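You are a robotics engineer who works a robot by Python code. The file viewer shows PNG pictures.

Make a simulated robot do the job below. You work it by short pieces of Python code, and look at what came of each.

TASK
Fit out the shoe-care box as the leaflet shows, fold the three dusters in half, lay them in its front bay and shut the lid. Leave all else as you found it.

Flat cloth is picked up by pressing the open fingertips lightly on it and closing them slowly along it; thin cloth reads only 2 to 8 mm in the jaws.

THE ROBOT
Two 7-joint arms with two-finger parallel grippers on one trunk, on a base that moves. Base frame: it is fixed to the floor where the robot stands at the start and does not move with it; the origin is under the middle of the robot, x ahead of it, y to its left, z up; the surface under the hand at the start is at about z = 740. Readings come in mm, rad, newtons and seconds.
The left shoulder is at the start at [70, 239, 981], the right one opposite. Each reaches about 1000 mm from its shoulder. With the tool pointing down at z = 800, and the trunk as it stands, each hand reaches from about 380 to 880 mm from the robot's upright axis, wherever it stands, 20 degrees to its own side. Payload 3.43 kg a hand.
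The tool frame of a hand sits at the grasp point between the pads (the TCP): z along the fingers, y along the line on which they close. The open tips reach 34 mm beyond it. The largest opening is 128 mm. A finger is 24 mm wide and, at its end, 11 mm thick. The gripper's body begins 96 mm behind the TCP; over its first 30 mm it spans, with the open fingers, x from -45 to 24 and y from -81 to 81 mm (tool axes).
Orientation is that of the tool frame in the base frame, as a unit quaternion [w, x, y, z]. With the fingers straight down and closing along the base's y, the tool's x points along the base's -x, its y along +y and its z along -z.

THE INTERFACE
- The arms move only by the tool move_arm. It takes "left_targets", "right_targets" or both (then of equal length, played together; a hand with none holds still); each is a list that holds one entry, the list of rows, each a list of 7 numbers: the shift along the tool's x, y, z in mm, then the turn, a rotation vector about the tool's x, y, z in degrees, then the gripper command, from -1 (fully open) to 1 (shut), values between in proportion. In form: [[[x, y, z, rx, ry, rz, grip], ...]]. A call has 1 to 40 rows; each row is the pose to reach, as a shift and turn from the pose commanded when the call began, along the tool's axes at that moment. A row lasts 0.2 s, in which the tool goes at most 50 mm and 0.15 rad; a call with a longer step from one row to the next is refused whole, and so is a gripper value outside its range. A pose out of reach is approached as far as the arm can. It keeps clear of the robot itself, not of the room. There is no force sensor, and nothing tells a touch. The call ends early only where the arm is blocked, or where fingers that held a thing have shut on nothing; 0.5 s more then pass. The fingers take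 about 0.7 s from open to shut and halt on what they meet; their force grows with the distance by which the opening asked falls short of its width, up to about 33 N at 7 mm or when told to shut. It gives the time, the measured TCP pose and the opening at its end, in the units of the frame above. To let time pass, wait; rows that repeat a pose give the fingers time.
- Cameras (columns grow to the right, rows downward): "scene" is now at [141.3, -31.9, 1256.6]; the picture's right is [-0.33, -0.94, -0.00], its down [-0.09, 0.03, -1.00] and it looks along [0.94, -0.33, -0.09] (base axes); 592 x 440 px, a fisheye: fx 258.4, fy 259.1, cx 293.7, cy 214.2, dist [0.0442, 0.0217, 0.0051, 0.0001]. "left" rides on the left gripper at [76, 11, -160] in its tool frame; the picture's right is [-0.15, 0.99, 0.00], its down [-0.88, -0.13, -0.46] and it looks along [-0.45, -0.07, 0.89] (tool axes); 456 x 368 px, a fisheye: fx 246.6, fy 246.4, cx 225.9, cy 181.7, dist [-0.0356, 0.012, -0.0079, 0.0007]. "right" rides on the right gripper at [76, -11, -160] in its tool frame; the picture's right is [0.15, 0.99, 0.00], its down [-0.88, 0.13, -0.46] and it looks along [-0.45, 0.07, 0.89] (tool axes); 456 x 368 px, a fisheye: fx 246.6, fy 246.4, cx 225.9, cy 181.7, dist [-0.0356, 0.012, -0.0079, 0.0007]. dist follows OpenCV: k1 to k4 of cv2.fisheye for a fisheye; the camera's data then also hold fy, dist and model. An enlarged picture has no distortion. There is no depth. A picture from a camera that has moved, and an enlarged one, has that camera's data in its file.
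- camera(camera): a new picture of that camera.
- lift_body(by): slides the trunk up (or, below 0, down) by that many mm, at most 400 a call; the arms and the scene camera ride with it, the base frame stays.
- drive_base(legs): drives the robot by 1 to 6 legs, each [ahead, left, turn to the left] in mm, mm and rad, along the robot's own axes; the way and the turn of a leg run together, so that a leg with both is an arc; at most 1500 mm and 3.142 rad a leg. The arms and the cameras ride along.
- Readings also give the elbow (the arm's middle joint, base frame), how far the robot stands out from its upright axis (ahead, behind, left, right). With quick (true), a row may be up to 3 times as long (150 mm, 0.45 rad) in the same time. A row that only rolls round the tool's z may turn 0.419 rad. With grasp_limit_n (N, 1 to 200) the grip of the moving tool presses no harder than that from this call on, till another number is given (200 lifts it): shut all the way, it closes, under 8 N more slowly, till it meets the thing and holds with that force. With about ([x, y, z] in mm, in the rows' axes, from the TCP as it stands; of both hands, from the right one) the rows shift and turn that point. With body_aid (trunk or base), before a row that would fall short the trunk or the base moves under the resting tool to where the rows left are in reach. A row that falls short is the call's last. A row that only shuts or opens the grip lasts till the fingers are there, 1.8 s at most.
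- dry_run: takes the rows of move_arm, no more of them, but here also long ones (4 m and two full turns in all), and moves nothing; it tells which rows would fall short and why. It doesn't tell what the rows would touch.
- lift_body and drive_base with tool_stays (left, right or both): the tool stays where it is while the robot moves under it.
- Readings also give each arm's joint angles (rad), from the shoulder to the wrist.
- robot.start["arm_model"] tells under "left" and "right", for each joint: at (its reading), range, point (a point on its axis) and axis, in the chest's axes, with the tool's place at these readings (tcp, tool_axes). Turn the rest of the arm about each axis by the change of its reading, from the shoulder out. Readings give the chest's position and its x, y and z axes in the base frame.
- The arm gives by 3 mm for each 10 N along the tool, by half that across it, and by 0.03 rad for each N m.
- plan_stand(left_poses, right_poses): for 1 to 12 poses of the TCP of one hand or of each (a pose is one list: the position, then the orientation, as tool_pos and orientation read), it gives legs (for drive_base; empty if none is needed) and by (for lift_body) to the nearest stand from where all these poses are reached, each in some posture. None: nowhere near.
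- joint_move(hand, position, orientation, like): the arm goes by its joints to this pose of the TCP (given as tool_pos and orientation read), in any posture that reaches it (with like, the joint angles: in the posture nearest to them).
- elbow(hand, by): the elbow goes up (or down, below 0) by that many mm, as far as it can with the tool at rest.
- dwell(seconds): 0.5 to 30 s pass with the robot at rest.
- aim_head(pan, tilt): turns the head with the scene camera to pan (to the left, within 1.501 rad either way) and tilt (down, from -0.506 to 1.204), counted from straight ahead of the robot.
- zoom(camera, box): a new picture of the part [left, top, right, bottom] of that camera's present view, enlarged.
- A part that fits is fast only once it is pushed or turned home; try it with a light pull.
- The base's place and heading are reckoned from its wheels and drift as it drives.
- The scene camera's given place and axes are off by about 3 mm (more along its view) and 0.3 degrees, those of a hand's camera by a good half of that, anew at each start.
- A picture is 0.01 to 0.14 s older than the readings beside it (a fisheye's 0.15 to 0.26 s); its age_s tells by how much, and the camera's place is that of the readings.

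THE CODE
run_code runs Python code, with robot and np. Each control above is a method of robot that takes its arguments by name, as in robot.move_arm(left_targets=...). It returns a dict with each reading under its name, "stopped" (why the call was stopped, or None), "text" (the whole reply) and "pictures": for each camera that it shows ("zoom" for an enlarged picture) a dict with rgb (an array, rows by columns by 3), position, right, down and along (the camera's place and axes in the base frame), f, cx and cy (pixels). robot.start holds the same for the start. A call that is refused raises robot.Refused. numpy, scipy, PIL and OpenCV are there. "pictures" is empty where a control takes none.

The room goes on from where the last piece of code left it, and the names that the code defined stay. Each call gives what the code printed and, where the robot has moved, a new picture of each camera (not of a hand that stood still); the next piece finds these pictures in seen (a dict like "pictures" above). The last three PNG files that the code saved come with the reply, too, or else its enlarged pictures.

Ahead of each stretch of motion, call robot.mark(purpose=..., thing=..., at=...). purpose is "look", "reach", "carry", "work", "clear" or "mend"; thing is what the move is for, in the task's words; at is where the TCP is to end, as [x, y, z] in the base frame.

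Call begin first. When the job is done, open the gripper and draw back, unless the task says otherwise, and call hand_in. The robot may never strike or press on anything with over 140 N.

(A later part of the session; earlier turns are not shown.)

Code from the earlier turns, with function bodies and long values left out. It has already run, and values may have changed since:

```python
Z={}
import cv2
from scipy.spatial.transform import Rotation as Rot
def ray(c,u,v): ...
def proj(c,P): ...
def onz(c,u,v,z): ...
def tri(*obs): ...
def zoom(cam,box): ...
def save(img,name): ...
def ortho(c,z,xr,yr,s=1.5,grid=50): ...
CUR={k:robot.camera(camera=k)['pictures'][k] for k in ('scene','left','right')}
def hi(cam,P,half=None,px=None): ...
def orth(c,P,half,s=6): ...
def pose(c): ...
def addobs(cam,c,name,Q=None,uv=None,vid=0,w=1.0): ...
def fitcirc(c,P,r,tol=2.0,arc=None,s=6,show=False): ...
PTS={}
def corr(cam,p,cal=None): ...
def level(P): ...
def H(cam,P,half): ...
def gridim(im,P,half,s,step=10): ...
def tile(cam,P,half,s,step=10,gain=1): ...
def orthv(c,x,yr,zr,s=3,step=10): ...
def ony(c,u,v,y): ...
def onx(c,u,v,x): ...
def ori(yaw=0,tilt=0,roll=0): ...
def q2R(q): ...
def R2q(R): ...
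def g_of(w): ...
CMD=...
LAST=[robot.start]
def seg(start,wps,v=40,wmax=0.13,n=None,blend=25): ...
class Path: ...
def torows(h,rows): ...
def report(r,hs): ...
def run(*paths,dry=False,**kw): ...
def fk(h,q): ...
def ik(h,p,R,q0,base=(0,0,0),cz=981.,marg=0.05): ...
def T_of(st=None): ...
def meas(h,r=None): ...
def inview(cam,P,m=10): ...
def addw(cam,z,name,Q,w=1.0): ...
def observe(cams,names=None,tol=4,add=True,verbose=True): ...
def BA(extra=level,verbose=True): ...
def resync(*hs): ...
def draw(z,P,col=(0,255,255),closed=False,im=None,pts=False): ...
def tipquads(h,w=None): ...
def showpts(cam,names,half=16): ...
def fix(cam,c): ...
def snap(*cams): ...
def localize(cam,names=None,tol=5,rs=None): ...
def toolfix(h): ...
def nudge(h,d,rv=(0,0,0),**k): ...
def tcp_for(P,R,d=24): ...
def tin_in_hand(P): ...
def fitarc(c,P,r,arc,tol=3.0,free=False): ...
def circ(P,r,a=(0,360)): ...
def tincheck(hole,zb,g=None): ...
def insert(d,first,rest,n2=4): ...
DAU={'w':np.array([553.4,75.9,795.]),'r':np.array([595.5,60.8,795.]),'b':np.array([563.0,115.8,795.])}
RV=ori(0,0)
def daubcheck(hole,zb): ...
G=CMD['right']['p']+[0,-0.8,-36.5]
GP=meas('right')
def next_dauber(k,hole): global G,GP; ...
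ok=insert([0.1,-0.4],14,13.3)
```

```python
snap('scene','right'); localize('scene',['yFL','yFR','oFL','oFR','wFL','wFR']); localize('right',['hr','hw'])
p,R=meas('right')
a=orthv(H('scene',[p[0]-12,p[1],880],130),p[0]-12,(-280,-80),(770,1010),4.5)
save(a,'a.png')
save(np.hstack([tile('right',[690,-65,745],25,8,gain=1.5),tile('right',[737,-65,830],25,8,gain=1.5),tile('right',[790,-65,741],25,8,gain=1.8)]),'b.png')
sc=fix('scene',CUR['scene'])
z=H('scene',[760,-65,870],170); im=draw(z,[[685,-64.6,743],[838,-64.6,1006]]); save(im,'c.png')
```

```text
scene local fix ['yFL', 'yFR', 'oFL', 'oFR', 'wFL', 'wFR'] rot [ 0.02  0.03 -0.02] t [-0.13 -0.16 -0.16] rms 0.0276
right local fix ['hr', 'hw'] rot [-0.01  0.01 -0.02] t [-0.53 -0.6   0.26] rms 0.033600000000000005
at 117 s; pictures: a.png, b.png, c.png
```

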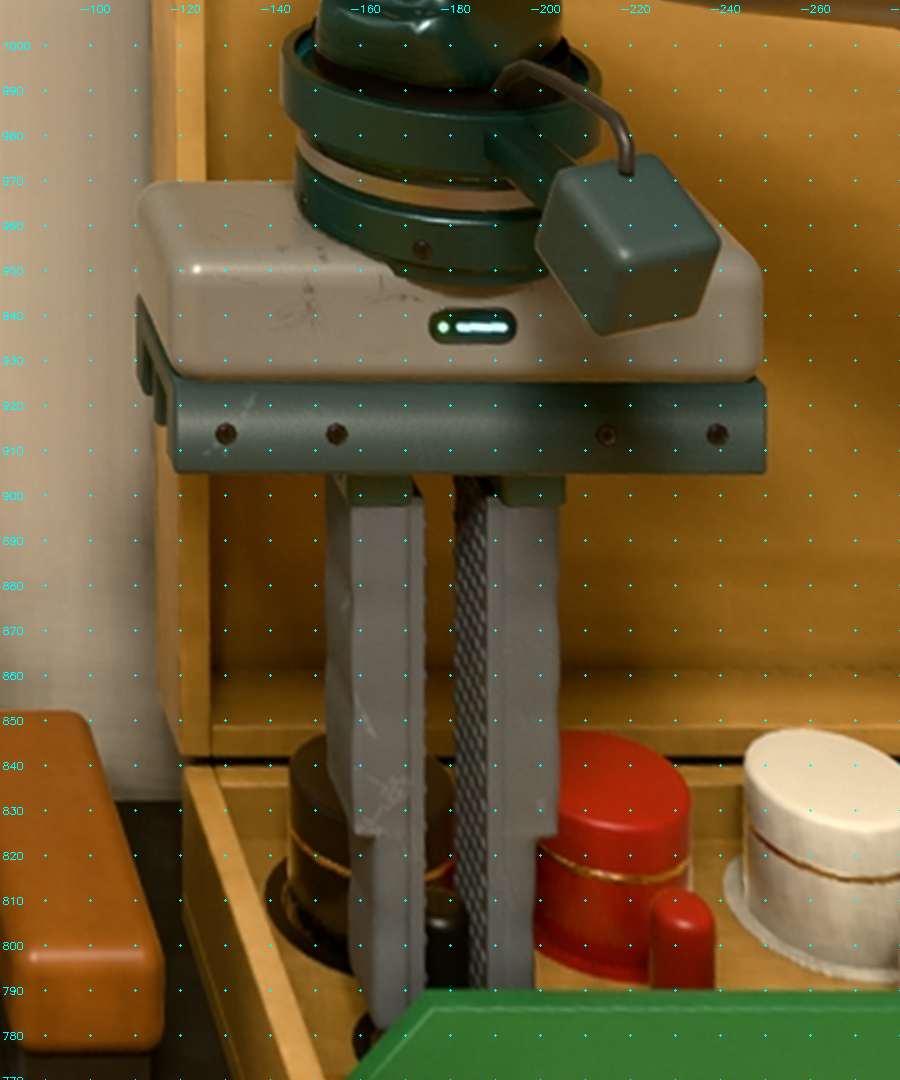

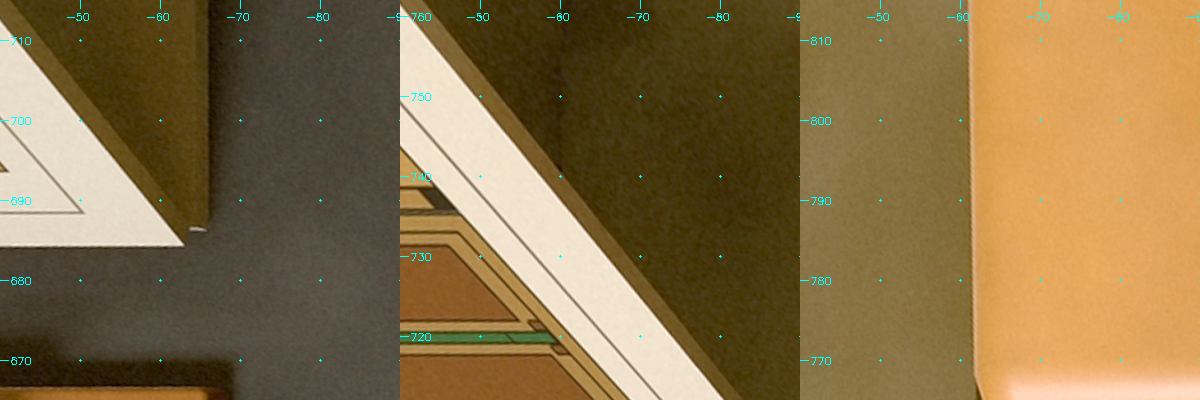

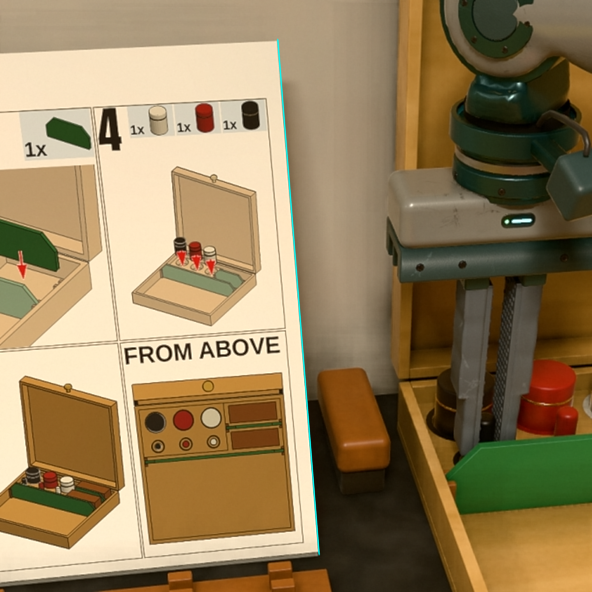

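```python
p0=CMD['right']['p'].copy()
robot.mark(purpose='clear',thing='black dauber',at=(p0+[0,0,40]).tolist())
run(Path('right').go((p0+[0,0,1],),n=1).grip(26).go((p0+[0,0,38],),n=3))
RF=ori(0.9,30)
G=tcp_for([769,-104.6,774],RF); PRE=G-RF.apply([0,0,42])
robot.mark(purpose='reach',thing='back brush',at=G.tolist())
p=Path('right').go(([725,-150,862],ori(0,15),34),(G-RF.apply([0,0,66]),RF,43),(PRE,),blend=12,v=30)
r=run(p,dry=True)
if 'every row' in r['text']: run(p)
snap('right','scene'); localize('right',['hb','hr','hw']); p,R=toolfix('right'); print(p,p+R.apply([0,0,66]))
z=H('right',[765,-103,783],55); im=None
for q in tipquads('right'): im=draw(z,q,closed=True,im=im)
save((255*(cv2.resize(im,None,fx=1.6,fy=1.6)/255.)**0.7),'a.png')
save(np.hstack([tile('right',[770,-103,778],45,7,gain=1.4),tile('right',[700,-75,741],45,7,gain=1.6)]),'b.png')
```

```text
right at [ 737.12 -179.94  850.8 ] err [-1.35 -1.06  0.1 ] rot err deg [ 0.11 -0.11 -0.33] w 26.5 q [1.972, 0.885, -1.916, 1.522, -1.323, 1.55, -2.244] elbow [494.0, -424.0, 1086.0]
t 118.9 stopped None chest [3.7, 1.2, 981.2] base [-0.9, -5.8, 0.303]
7 rows: every row is in reach
right at [ 734.9  -105.34  831.4 ] err [-1.1  -0.22  0.24] rot err deg [-0.04 -0.02 -0.31] w 41.4 q [1.974, 0.878, -1.965, 1.96, -1.892, 1.295, -1.717] elbow [495.0, -422.0, 1087.0]
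t 120.8 stopped None chest [3.6, 1.3, 981.4] base [-0.8, -5.8, 0.303]
no features
[ 734.9  -105.34  831.4 ] [ 767.92 -105.04  774.25]
at 121 s; pictures: scene, right, a.png, b.png
```

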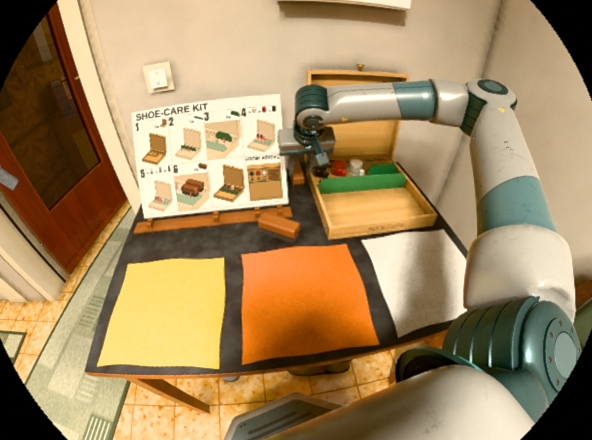

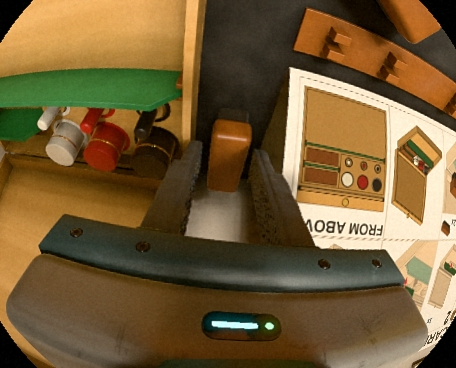

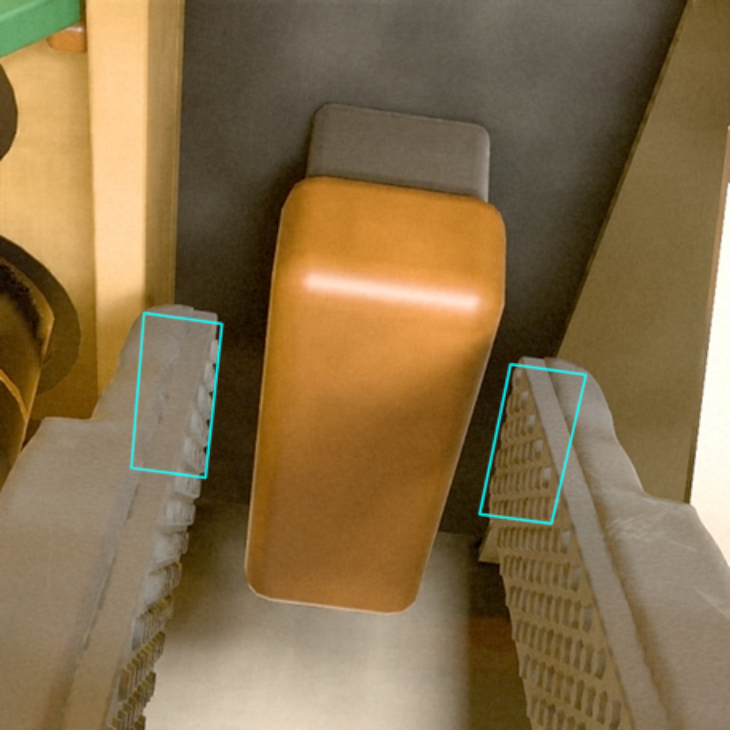

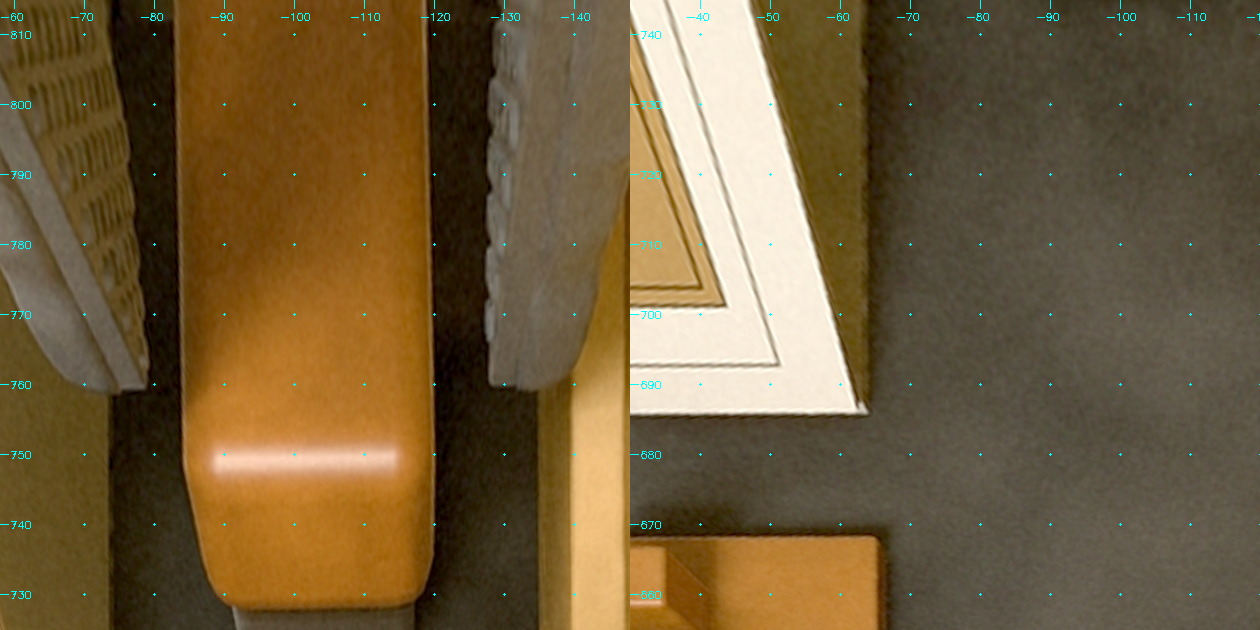

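```python
G=G+[0,1.7,0]
run(Path('right').go((G-RF.apply([0,0,30]),),(G,),v=18,blend=5).grip(26))
if 32<LAST[0]['right_width']<38:
    S=G+[-133,0,0]
    robot.mark(purpose='carry',thing='back brush',at=S.tolist())
    run(Path('right').go((G+[-8,0,9],),(S+[10,0,9],),(S+[0,0,-0.3],),v=28,blend=8))
snap('right','scene'); localize('scene',['yFL','yFR','oFL','oFR','wFL','wFR'])
save(np.hstack([tile(c,[660,-102,778],60,5,gain=1.4) for c in ('right','scene')]),'b.png')
```

```text
right at [ 755.9  -103.34  795.2 ] err [-1.1  -0.25  0.42] rot err deg [-0.04  0.2  -0.31] w 35.2 q [1.918, 0.853, -2.002, 1.895, -1.936, 1.225, -1.724] elbow [505.0, -412.0, 1072.0]
t 122.4 stopped None chest [3.5, 1.5, 980.8] base [-0.9, -5.8, 0.303]
right at [ 622.7  -102.56  795.3 ] err [-1.3   0.53  0.82] rot err deg [-0.07 -0.16 -0.2 ] w 35.2 q [1.962, 0.915, -1.993, 2.32, -2.007, 1.398, -1.395] elbow [490.0, -435.0, 1077.0]
t 124.3 stopped None chest [3.3, 1.4, 980.3] base [-0.8, -5.8, 0.303]
scene local fix ['yFL', 'yFR', 'oFL', 'oFR', 'wFL', 'wFR'] rot [ 0.01  0.03 -0.02] t [-0.17 -0.13 -0.13] rms 0.024
at 124 s; pictures: scene, right, b.png
```

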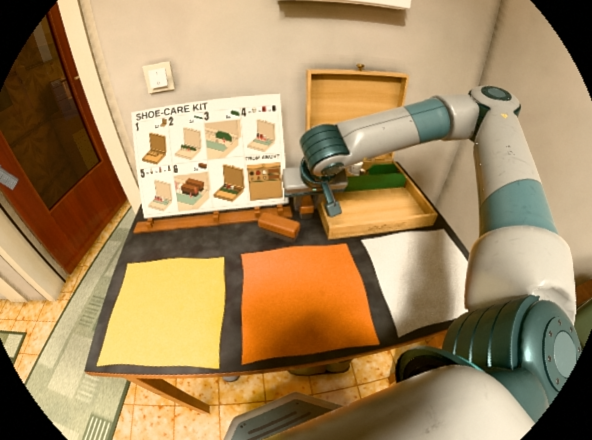

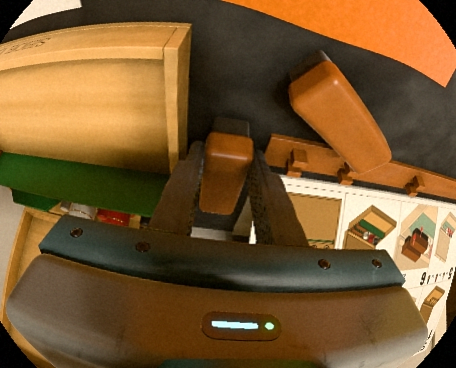

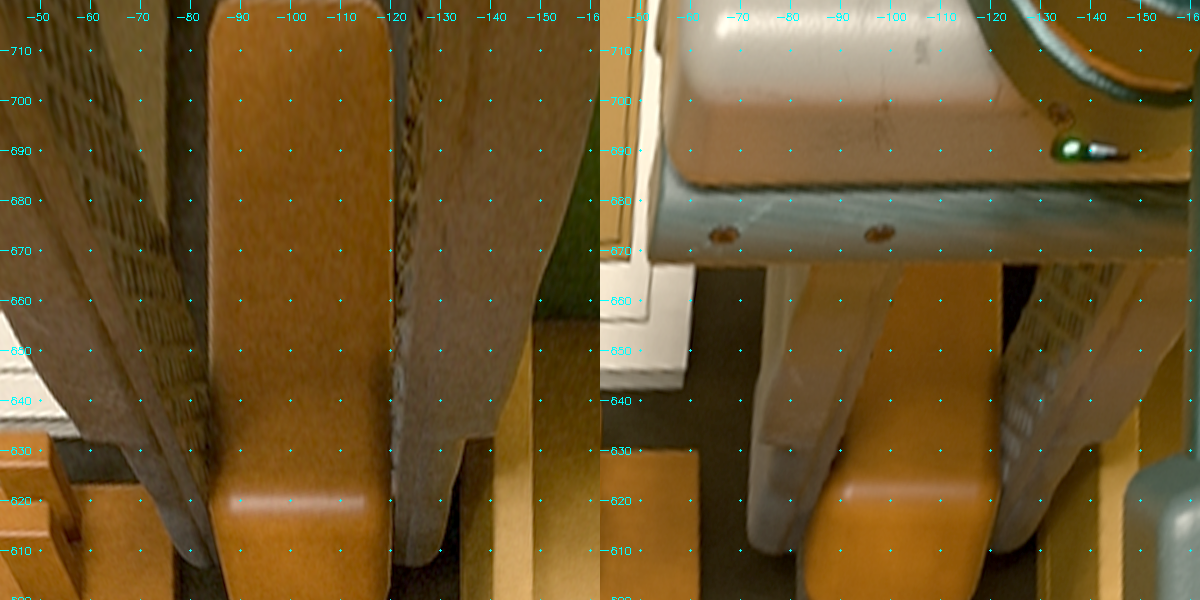

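```python
p0=CMD['right']['p'].copy()
RB=ori(-89.3,15)
G=tcp_for([661+2.2,-102.3,777.5],RB)
robot.mark(purpose='reach',thing='back brush',at=G.tolist())
p=Path('right').grip(43).go((p0+[0,0,48],),([648,-100,862],ori(-35,22),75),(G+[0,0,52],RB,110),(G+[0,0,32],),blend=15,wmax=0.14)
r=run(p,dry=True)
if 'every row' in r['text']: run(p)
snap('right','scene'); localize('scene',['yFL','yFR','oFL','oFR','wFL','wFR']); localize('right',['oFR','wFL','oFL']); p,R=toolfix('right'); print(p,p+R.apply([0,0,24]))
save(np.hstack([tile(c,[660,-102,778],70,5,gain=1.4) for c in ('right','scene')]),'b.png')
```

```text
16 rows: every row is in reach
right at [661.4  -96.15 832.4 ] err [-1.72 -0.06 -0.28] rot err deg [ 0.22 -0.13 -0.43] w 110.4 q [1.976, 0.686, -1.953, 1.733, -1.363, 1.653, -0.304] elbow [524.0, -347.0, 1108.0]
t 128.3 stopped None chest [3.7, 1.7, 980.3] base [-0.8, -5.8, 0.303]
scene local fix ['yFL', 'yFR', 'oFL', 'oFR', 'wFL', 'wFR'] rot [ 0.02  0.03 -0.02] t [-0.22 -0.32 -0.04] rms 0.0324
right local fix ['oFR'] rot [-0.03  0.    0.01] t [ 0.27 -1.1   0.74] rms 0.018
[661.7  -97.32 833.2 ] [ 661.78 -103.45  809.99]
at 128 s; pictures: scene, right, b.png
```

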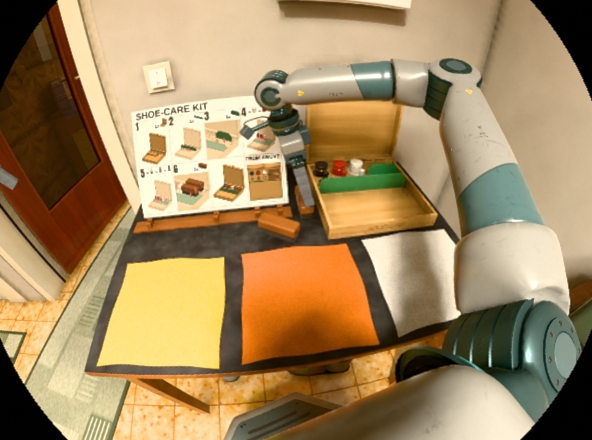

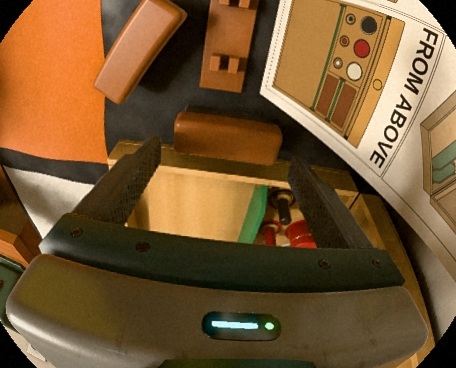

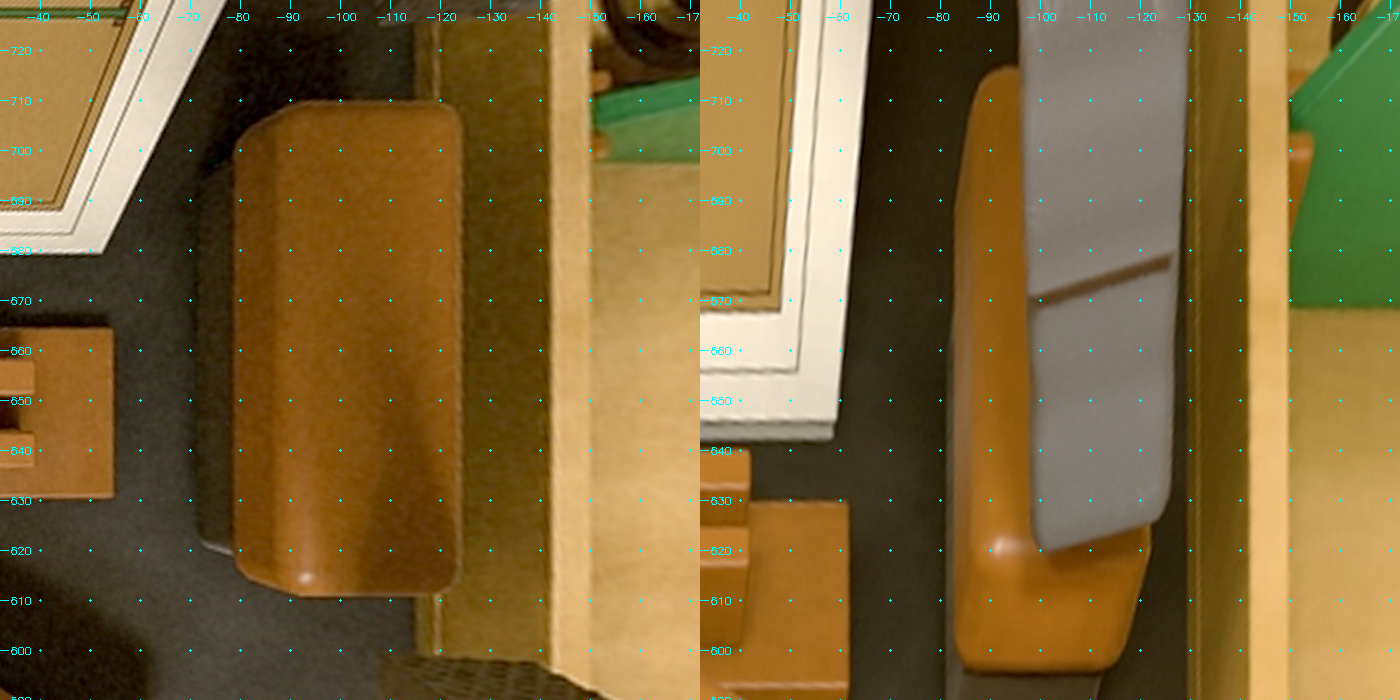

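```python
G=CMD['right']['p']+[-1.2,0,-32.3]; RB=ori(-89.5,15)
run(Path('right').go((G,RB),v=25).grip(86))
GP=meas('right'); print(LAST[0]['right_width'])
RP=ori(0.45,15)
T=tcp_for([791.5+1.8,-375.7+1.4,777.5+8+34],RP)
robot.mark(purpose='carry',thing='back brush',at=(T-[0,0,34]).tolist())
p=Path('right').go((G+[0,0,50],),(G+[5,-20,88],ori(-85,15)),([725,-350,898],RP),(T+[0,0,45],),(T+[0,0,8],),blend=18,wmax=0.14)
r=run(p,dry=True)
if 'every row' in r['text'] and 93<LAST[0]['right_width']<101: run(p)
snap('right','scene'); localize('scene',['yFL','yFR','oFL','oFR','wFL','wFR']); localize('right',['hw','hr','hb']); p,R=toolfix('right'); print(p,p+R.apply([0,0,24]))
zt=783+meas('right')[0][2]-GP[0][2]; print(zt)
save(np.hstack([tile('right',[790,-376,zt-4],75,4.5,gain=1.4),tile('right',[790,-376,780.5],75,4.5,gain=1.4)]),'b.png')
save(orthv(H('scene',[775,-376,810],100),779,(-460,-270),(760,880),6),'a.png')
```

```text
right at [660.8  -95.95 800.4 ] err [-1.12  0.14  0.02] rot err deg [ 0.13 -0.04 -0.16] w 97.1 q [1.939, 0.681, -1.986, 1.747, -1.395, 1.6, -0.29] elbow [529.0, -345.0, 1096.0]
t 130.0 stopped None chest [3.6, 1.7, 980.7] base [-0.9, -5.8, 0.303]
97.1
18 rows: every row is in reach
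right at [ 784.65 -375.23  850.2 ] err [-2.44 -0.88 -0.48] rot err deg [ 0.07 -0.06 -0.09] w 97.1 q [2.009, 1.203, -1.913, 1.485, -1.564, 1.424, -2.58] elbow [416.0, -528.0, 1048.0]
t 134.4 stopped None chest [3.5, 0.6, 980.3] base [-0.9, -5.8, 0.303]
scene local fix ['yFL', 'yFR', 'oFL', 'oFR', 'wFL', 'wFR'] rot [ 0.02  0.02 -0.01] t [-0.19 -0.37 -0.04] rms 0.0312
right local fix ['hw', 'hr', 'hb'] rot [ 0.01 -0.   -0.23] t [ 0.52  0.16 -1.09] rms 0.19440000000000002
[ 785.23 -375.52  849.12] [ 791.47 -375.48  825.94]
832.8
at 134 s; pictures: scene, right, b.png, a.png
```

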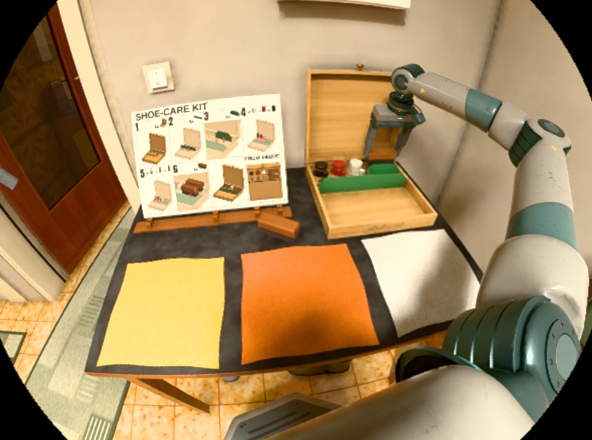

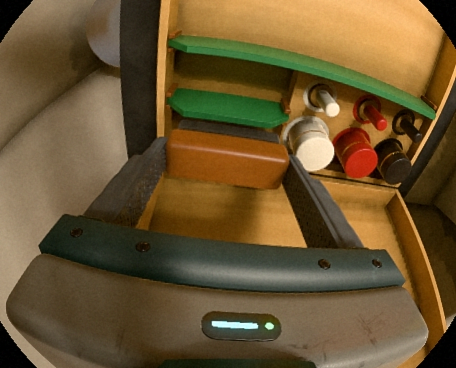

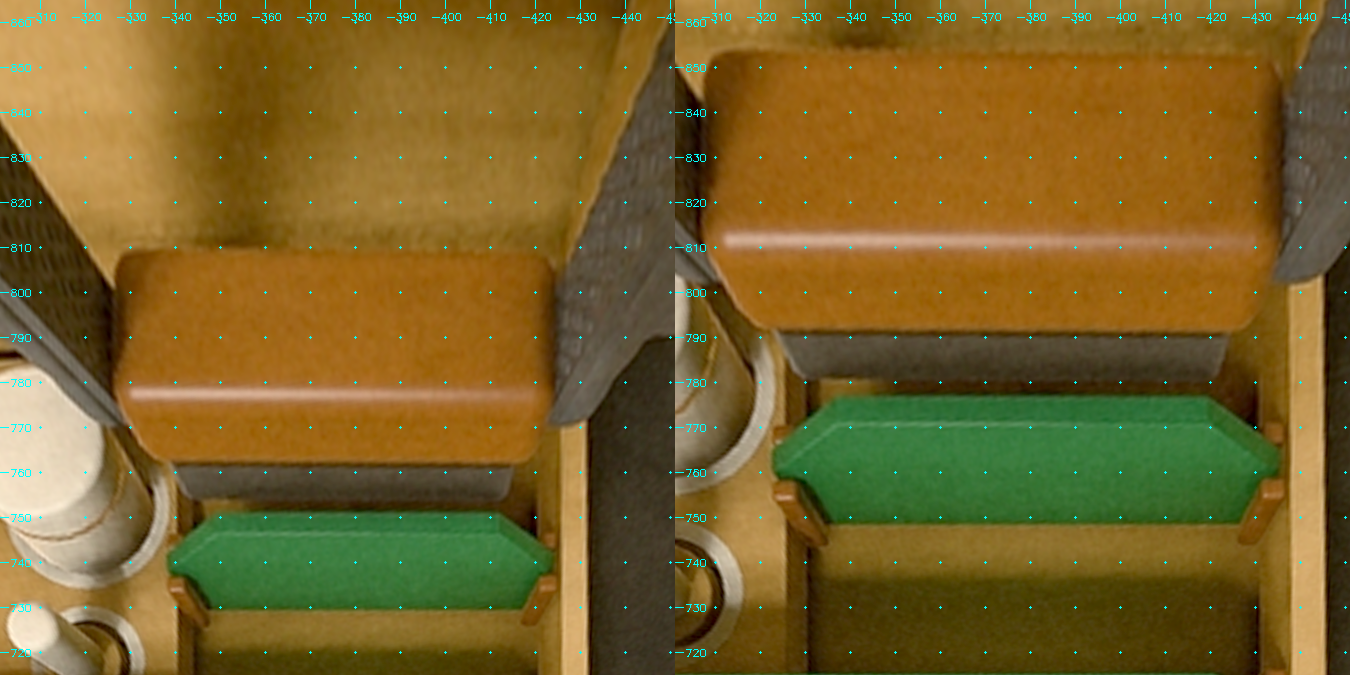

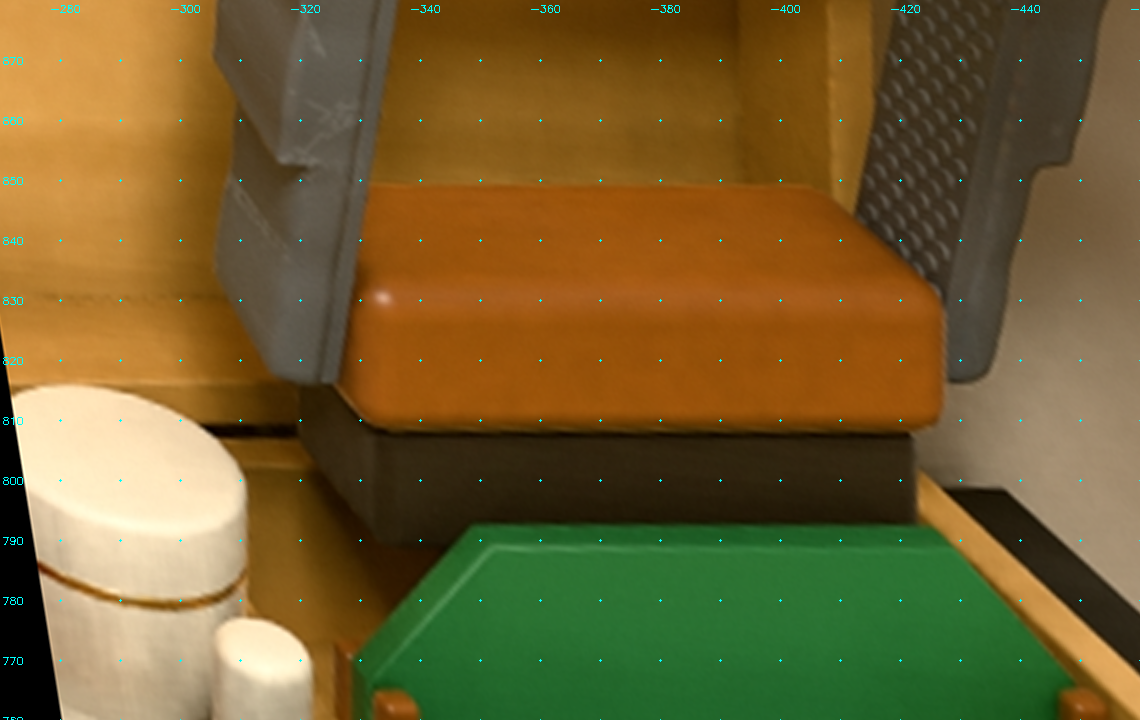

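```python
m0=meas('right')
run(Path('right').go((CMD['right']['p']+[1.0,0,-8],),(CMD['right']['p']+[1.0,0,-42.0],),v=12,blend=4))
m1=meas('right'); print('moved',m1[0]-m0[0])
snap('right','scene'); localize('scene',['yFL','yFR','oFL','oFR','wFL','wFR'])
save(H('right',[790,-376,790],85)['rgb'],'b.png')
save(orthv(H('scene',[775,-376,800],100),779,(-460,-270),(760,860),6),'a.png')
```

```text
right at [ 786.15 -374.83  808.9 ] err [-1.94 -0.48  0.22] rot err deg [ 0.18 -0.17 -0.07] w 97.1 q [1.937, 1.215, -1.92, 1.503, -1.587, 1.346, -2.566] elbow [417.0, -531.0, 1034.0]
t 135.9 stopped None chest [3.6, 0.5, 980.3] base [-0.8, -5.8, 0.303]
moved [  1.5   0.4 -41.3]
scene local fix ['yFL', 'yFR', 'oFL', 'oFR', 'wFL', 'wFR'] rot [ 0.02  0.03 -0.01] t [-0.21 -0.25 -0.05] rms 0.03
at 136 s; pictures: scene, right, b.png, a.png
```

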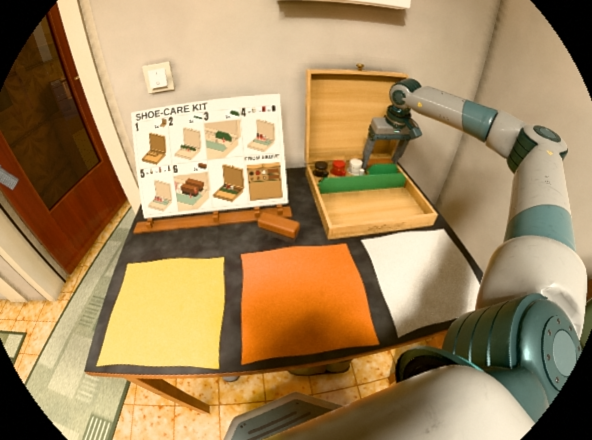

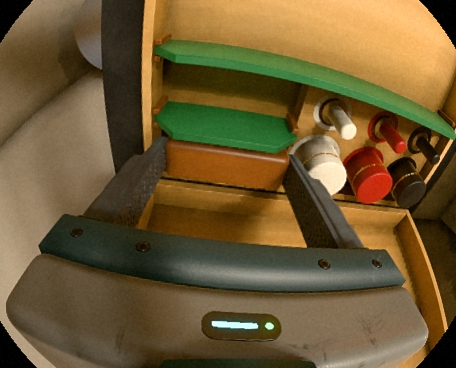

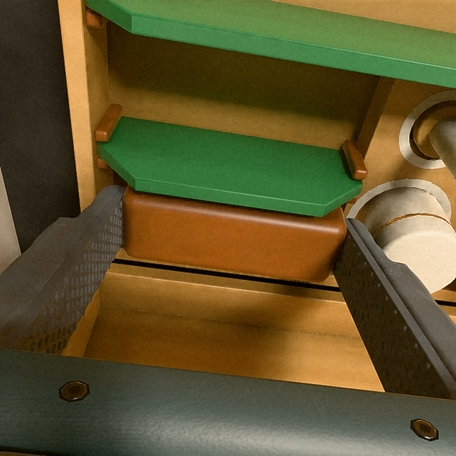

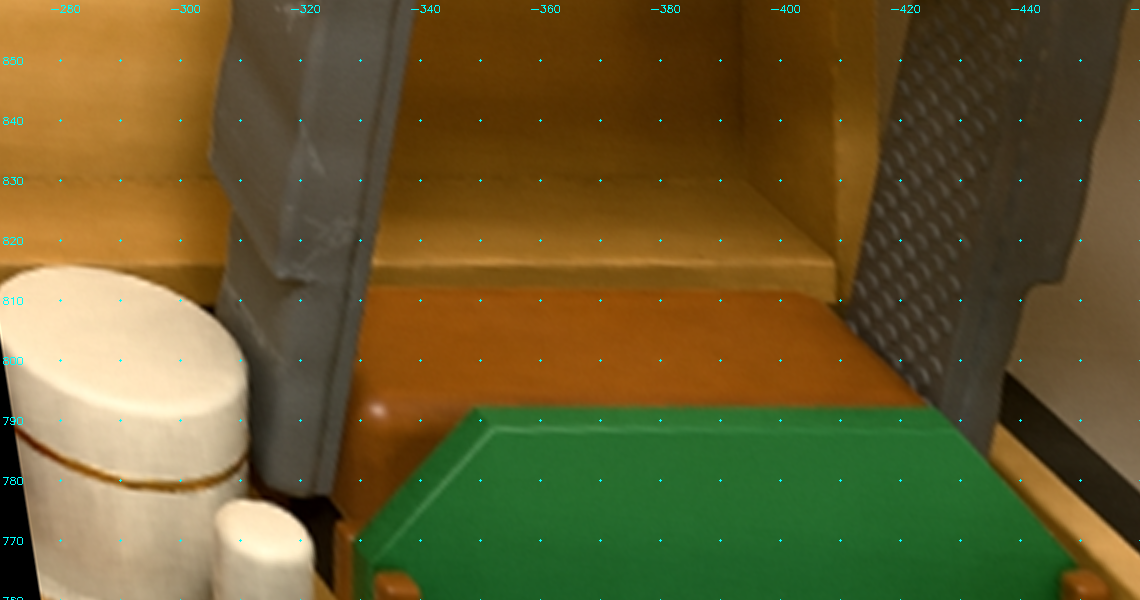

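```python
p0=CMD['right']['p'].copy()
robot.mark(purpose='clear',thing='back brush',at=(p0+[0,0,40]).tolist())
run(Path('right').grip(101.5).go((p0+[-1,0,38],),n=4))
RB=ori(-33,15)
G=tcp_for([572+0.7,-25.7,777.5],RB)
robot.mark(purpose='reach',thing='front brush',at=G.tolist())
if LAST[0]['right_width']>99.5:
    run(Path('right').go(([745,-345,870],None,106),(G+[15,-30,70],RB,112),(G+[0,0,52],),(G+[0,0,32],),blend=18))
snap('right','scene'); localize('scene',['yFL','yFR','oFL','oFR','wFL','wFR']); localize('right',['oFR','wFL','oFL']); p,R=toolfix('right'); print(p,p+R.apply([0,0,24]))
save(tile('right',[572,-26,779],65,6,gain=1.4),'b.png')
save(H('scene',[770,-330,790],140)['rgb'],'a.png')
```

```text
right at [ 784.65 -375.03  846.5 ] err [-2.44 -0.68 -0.18] rot err deg [ 0.18 -0.17 -0.07] w 101.2 q [2.016, 1.203, -1.936, 1.487, -1.559, 1.408, -2.58] elbow [415.0, -529.0, 1049.0]
t 137.6 stopped None chest [3.4, 0.6, 980.7] base [-0.9, -5.8, 0.303]
right at [566.49 -22.47 832.8 ] err [-1.   -0.15  0.12] rot err deg [-0.   -0.11 -0.16] w 112.0 q [2.011, 0.623, -1.883, 2.124, -1.491, 1.527, -0.819] elbow [525.0, -323.0, 1127.0]
t 141.5 stopped None chest [3.4, 1.8, 980.4] base [-0.9, -5.8, 0.303]
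scene local fix ['yFL', 'yFR', 'oFL', 'oFR', 'wFL', 'wFR'] rot [ 0.02  0.03 -0.01] t [-0.22 -0.13 -0.02] rms 0.0312
right local fix ['oFR', 'wFL', 'oFL'] rot [-0.01 -0.01 -0.08] t [0.12 0.07 0.64] rms 0.0816
[566.55 -22.56 833.46] [571.79 -25.96 810.29]
at 142 s; pictures: scene, right, b.png, a.png
```

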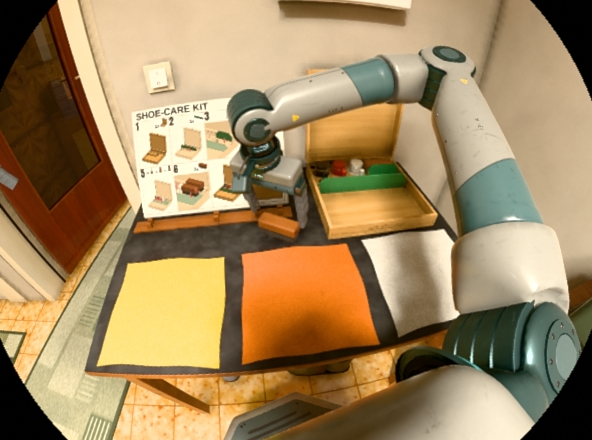

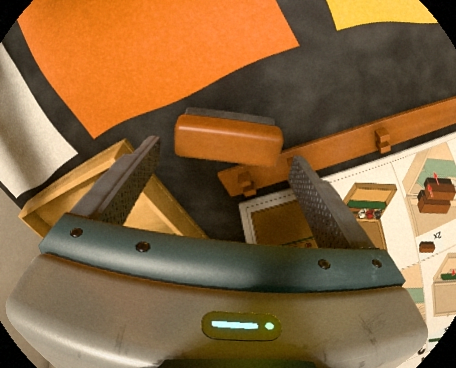

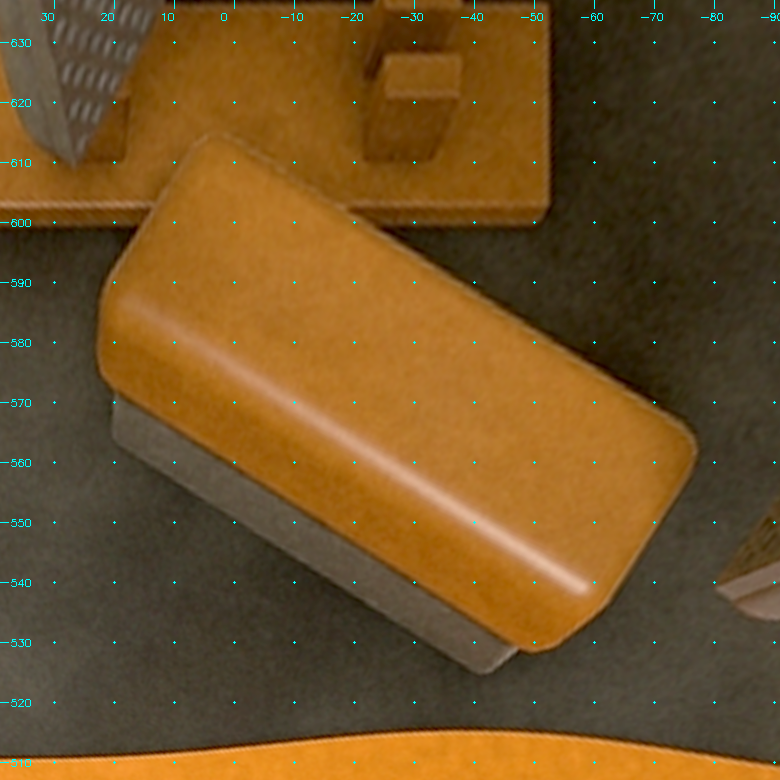

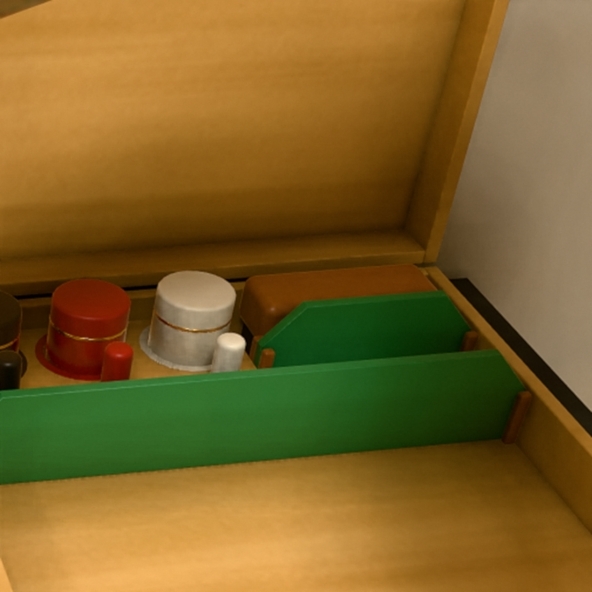

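```python
G=CMD['right']['p']+[0.3,-0.3,-32.5]; RB=ori(-32.6,15)
run(Path('right').go((G,RB),v=25).grip(86))
GP=meas('right')
RP=ori(0.4,15)
T=tcp_for([735.2+2.0,-375.5+1.4,777.5+8+34],RP)
robot.mark(purpose='carry',thing='front brush',at=(T-[0,0,34]).tolist())
p=Path('right').go((G+[0,0,50],),(G+[15,-30,84],ori(-30,15)),([712,-355,892],RP),(T+[0,0,42],),(T+[0,0,8],),blend=18,wmax=0.14)
r=run(p,dry=True)
if 'every row' in r['text'] and 93<LAST[0]['right_width']<101: run(p)
snap('right','scene'); localize('scene',['yFL','yFR','oFL','oFR','wFL','wFR']); p,R=toolfix('right'); print(p,p+R.apply([0,0,24]))
zt=783+meas('right')[0][2]-GP[0][2]; print(zt)
save(np.hstack([tile('right',[735,-376,zt-4],75,4.5,gain=1.4),tile('right',[735,-376,780.5],75,4.5,gain=1.4)]),'b.png')
```

```text
right at [567.09 -22.57 800.7 ] err [-0.7   0.05  0.52] rot err deg [-0.2  -0.16 -0.1 ] w 97.1 q [1.955, 0.62, -1.908, 2.138, -1.559, 1.501, -0.799] elbow [533.0, -320.0, 1108.0]
t 143.0 stopped None chest [3.2, 1.8, 980.4] base [-0.9, -5.8, 0.303]
14 rows: every row is in reach
right at [ 728.75 -374.24  850.6 ] err [-2.24 -0.1  -0.08] rot err deg [ 0.11 -0.06 -0.38] w 97.1 q [2.049, 1.316, -1.897, 1.7, -1.6, 1.482, -2.47] elbow [380.0, -559.0, 1036.0]
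t 147.3 stopped None chest [3.4, 0.5, 981.4] base [-0.8, -5.8, 0.303]
scene local fix ['yFL', 'yFR', 'oFL', 'oFR', 'wFL', 'wFR'] rot [ 0.02  0.02 -0.02] t [-0.2  -0.18 -0.01] rms 0.025199999999999997
[ 728.75 -374.24  850.6 ] [ 734.98 -374.19  827.42]
832.9
at 147 s; pictures: scene, right, b.png
```

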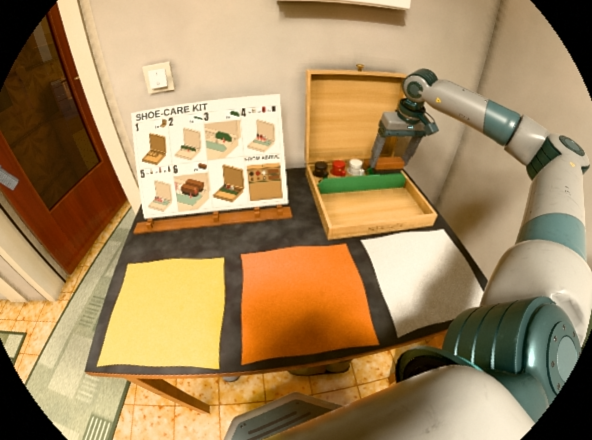

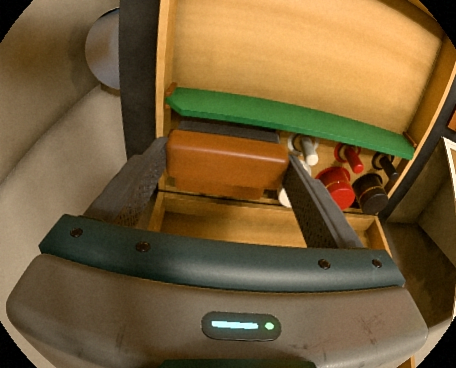

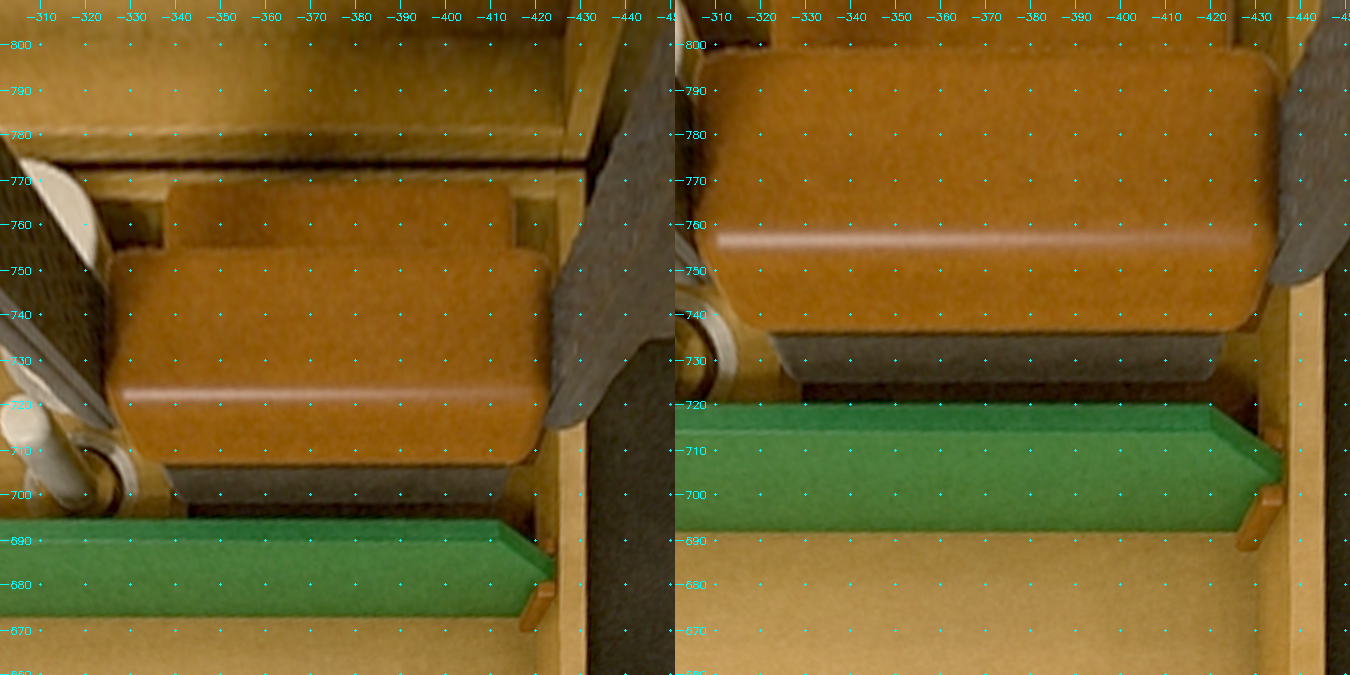

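```python
m0=meas('right'); c=CMD['right']['p'].copy()
run(Path('right').go((c+[-1.5,-0.3,-8],),(c+[-1.5,-0.3,-42.3],),v=12,blend=4))
m1=meas('right'); print('moved',m1[0]-m0[0])
if m1[0][2]-m0[0][2]<-40.3:
    p0=CMD['right']['p'].copy()
    robot.mark(purpose='clear',thing='front brush',at=(p0+[0,0,45]).tolist())
    run(Path('right').grip(102).go((p0+[-1,0,45],),n=4))
snap('right','scene')
save(H('right',[760,-330,790],150)['rgb'],'b.png')
save(H('scene',[770,-300,790],165)['rgb'],'a.png')
```

```text
right at [ 727.55 -374.24  809.2 ] err [-1.94  0.2   0.82] rot err deg [ 0.11 -0.06 -0.38] w 97.1 q [1.976, 1.333, -1.913, 1.726, -1.639, 1.4, -2.45] elbow [378.0, -562.0, 1023.0]
t 148.8 stopped None chest [3.3, 0.5, 981.4] base [-0.8, -5.8, 0.303]
moved [ -1.2  -0.  -41.4]
right at [ 726.65 -374.44  853.4 ] err [-1.84  0.    0.02] rot err deg [ 0.11 -0.17 -0.38] w 102.1 q [2.075, 1.318, -1.92, 1.707, -1.595, 1.482, -2.468] elbow [378.0, -560.0, 1038.0]
t 150.5 stopped None chest [3.3, 0.6, 981.2] base [-0.8, -5.8, 0.303]
at 151 s; pictures: scene, right, b.png, a.png
```

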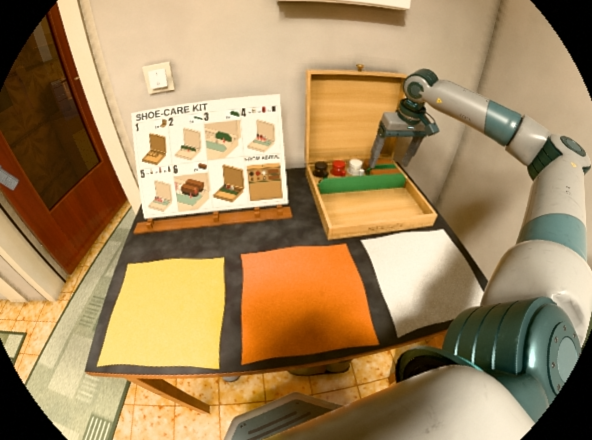

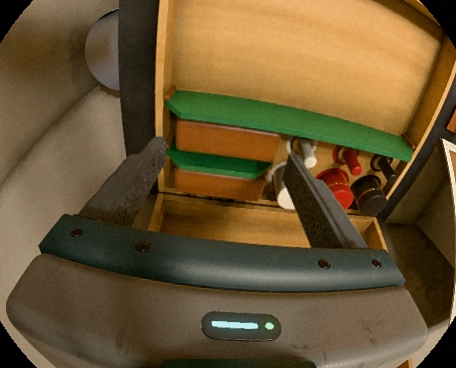

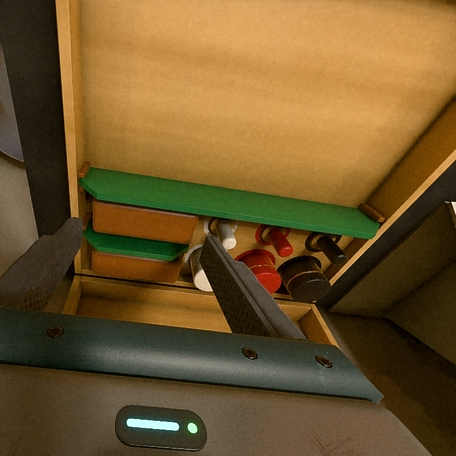

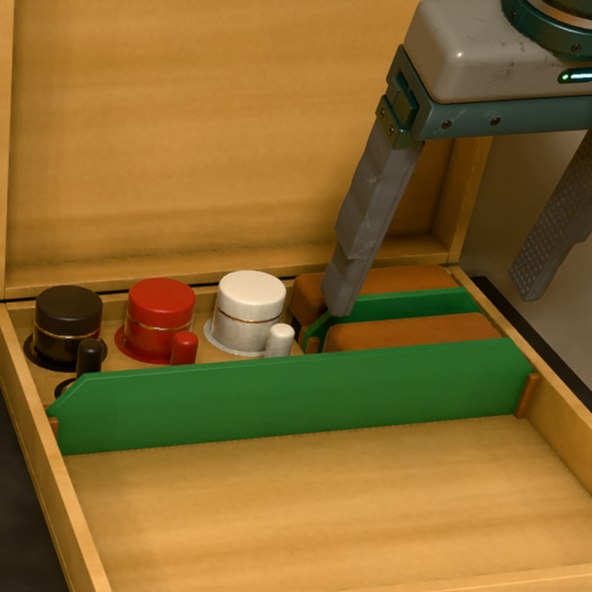

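```python
o,d=ray(Z['fl2'],234,90); t=(np.array([196,-470])-o[:2])@d[:2]/(d[:2]@d[:2]); print('shelf corner',o+t*d)
print('shelf far',onz(Z['fl2'],525,49,(o+t*d)[2]))
def oriC(lean=0,yaw=-90): return Rot.from_euler('y',lean,degrees=True)*ori(yaw)   # lean>0: hand leans to +x, fingers point to -x
CC={'y':(391,237),'o':(391,-53),'w':(392,-343)}
qL=np.array(LAST[0]['left_joint angles']);qR=np.array([2.0,0.9,-2.0,1.8,-1.3,1.4,-0.4])
qL2=np.array([2.1,0.5,-1.9,1.8,1.9,-1.5,-0.6])
poses={}
for k,(x,y) in CC.items(): poses[k]=(x,y,776,0)
poses['bayH']=(690,-294,890,0); poses['bayN']=(560,-294,790,-40); poses['bayF']=(675,-294,790,25)
for b in ((0,0,0),(0,0,-.15),(0,0,-.3),(-60,0,-.15),(0,-80,0),(-50,-80,0),(0,-80,-.15),(0,0,.15)):
    out=[]
    for k,(x,y,z,l) in poses.items():
        ql,el=ik('left',[x,y+103,z],oriC(l),qL2,b); qr,er=ik('right',[x,y-103,z],oriC(l),qR,b)
        out.append(f"{k}: L{el:.0f}({ql[1]:.2f},{ql[3]:.2f}) R{er:.0f}({qr[1]:.2f},{qr[3]:.2f})")
    print(b,' | '.join(out))
localize('scene',['yFL','yFR','oFL','oFR','wFL','wFR'])
save(tile('scene',[391,-53,742.4],140,3.6,25),'a.png')
```

```text
shelf corner [ 224.2  -464.32  720.4 ]
shelf far [ 229.64 -927.88  720.4 ]
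(0, 0, 0) y: L0(1.23,2.43) R0(-0.08,1.94) | o: L0(0.36,2.32) R0(0.67,2.45) | w: L0(-0.29,1.62) R0(1.49,2.29) | bayH: L11(-0.35,0.54) R0(0.77,1.28) | bayN: L0(-0.20,1.74) R0(1.35,2.32) | bayF: L52(-0.35,0.42) R0(0.58,0.87)
(0, 0, -0.15) y: L15(1.47,2.46) R0(-0.22,1.83) | o: L0(0.51,2.43) R0(0.50,2.34) | w: L0(-0.16,1.74) R0(1.23,2.21) | bayH: L0(-0.13,0.78) R0(0.53,1.10) | bayN: L0(-0.06,1.86) R0(1.11,2.23) | bayF: L18(-0.33,0.17) R0(0.26,0.52)
(0, 0, -0.3) y: L33(1.84,2.46) R0(-0.34,1.73) | o: L22(0.67,2.46) R0(0.34,2.22) | w: L0(-0.01,1.85) R0(0.99,2.10) | bayH: L0(0.11,1.05) R0(0.28,0.86) | bayN: L0(0.10,1.97) R0(0.89,2.12) | bayF: L0(-0.01,0.58) R20(-0.04,0.17)
(-60, 0, -0.15) y: L0(1.39,2.35) R0(-0.20,1.67) | o: L0(0.55,2.27) R0(0.48,2.15) | w: L0(-0.12,1.60) R0(1.10,2.03) | bayH: L11(-0.34,0.17) R0(0.33,0.65) | bayN: L0(-0.02,1.72) R0(1.00,2.05) | bayF: L59(-0.29,0.17) R39(0.11,0.17)
(0, -80, 0) y: L0(1.44,2.34) R0(-0.25,1.71) | o: L0(0.58,2.42) R0(0.44,2.36) | w: L0(-0.13,1.86) R0(1.30,2.40) | bayH: L0(-0.15,0.83) R0(0.68,1.35) | bayN: L0(-0.02,1.96) R0(1.15,2.40) | bayF: L16(-0.35,0.25) R0(0.51,0.96)
(-50, -80, 0) y: L0(1.33,2.20) R0(-0.21,1.59) | o: L0(0.59,2.28) R0(0.46,2.22) | w: L0(-0.11,1.74) R0(1.21,2.26) | bayH: L2(-0.35,0.28) R0(0.57,1.09) | bayN: L0(-0.00,1.83) R0(1.08,2.25) | bayF: L52(-0.35,0.18) R0(0.30,0.48)
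(0, -80, -0.15) y: L0(1.70,2.41) R7(-0.35,1.62) | o: L19(0.76,2.46) R0(0.29,2.25) | w: L0(0.01,1.97) R0(1.06,2.31) | bayH: L0(0.09,1.08) R0(0.45,1.17) | bayN: L0(0.13,2.07) R0(0.94,2.30) | bayF: L0(-0.06,0.60) R0(0.22,0.67)
(0, 0, 0.15) y: L0(1.00,2.33) R0(0.07,2.04) | o: L0(0.22,2.21) R25(0.58,2.46) | w: L27(-0.35,1.61) R0(1.75,2.36) | bayH: L57(-0.35,0.78) R0(1.00,1.42) | bayN: L0(-0.34,1.63) R0(1.62,2.40) | bayF: L96(-0.35,0.66) R0(0.84,1.08)
scene local fix ['yFL', 'yFR', 'oFL', 'oFR', 'wFL', 'wFR'] rot [ 0.02  0.02 -0.02] t [-0.35 -0.26  0.22] rms 0.0312
at 151 s; pictures: a.png
```

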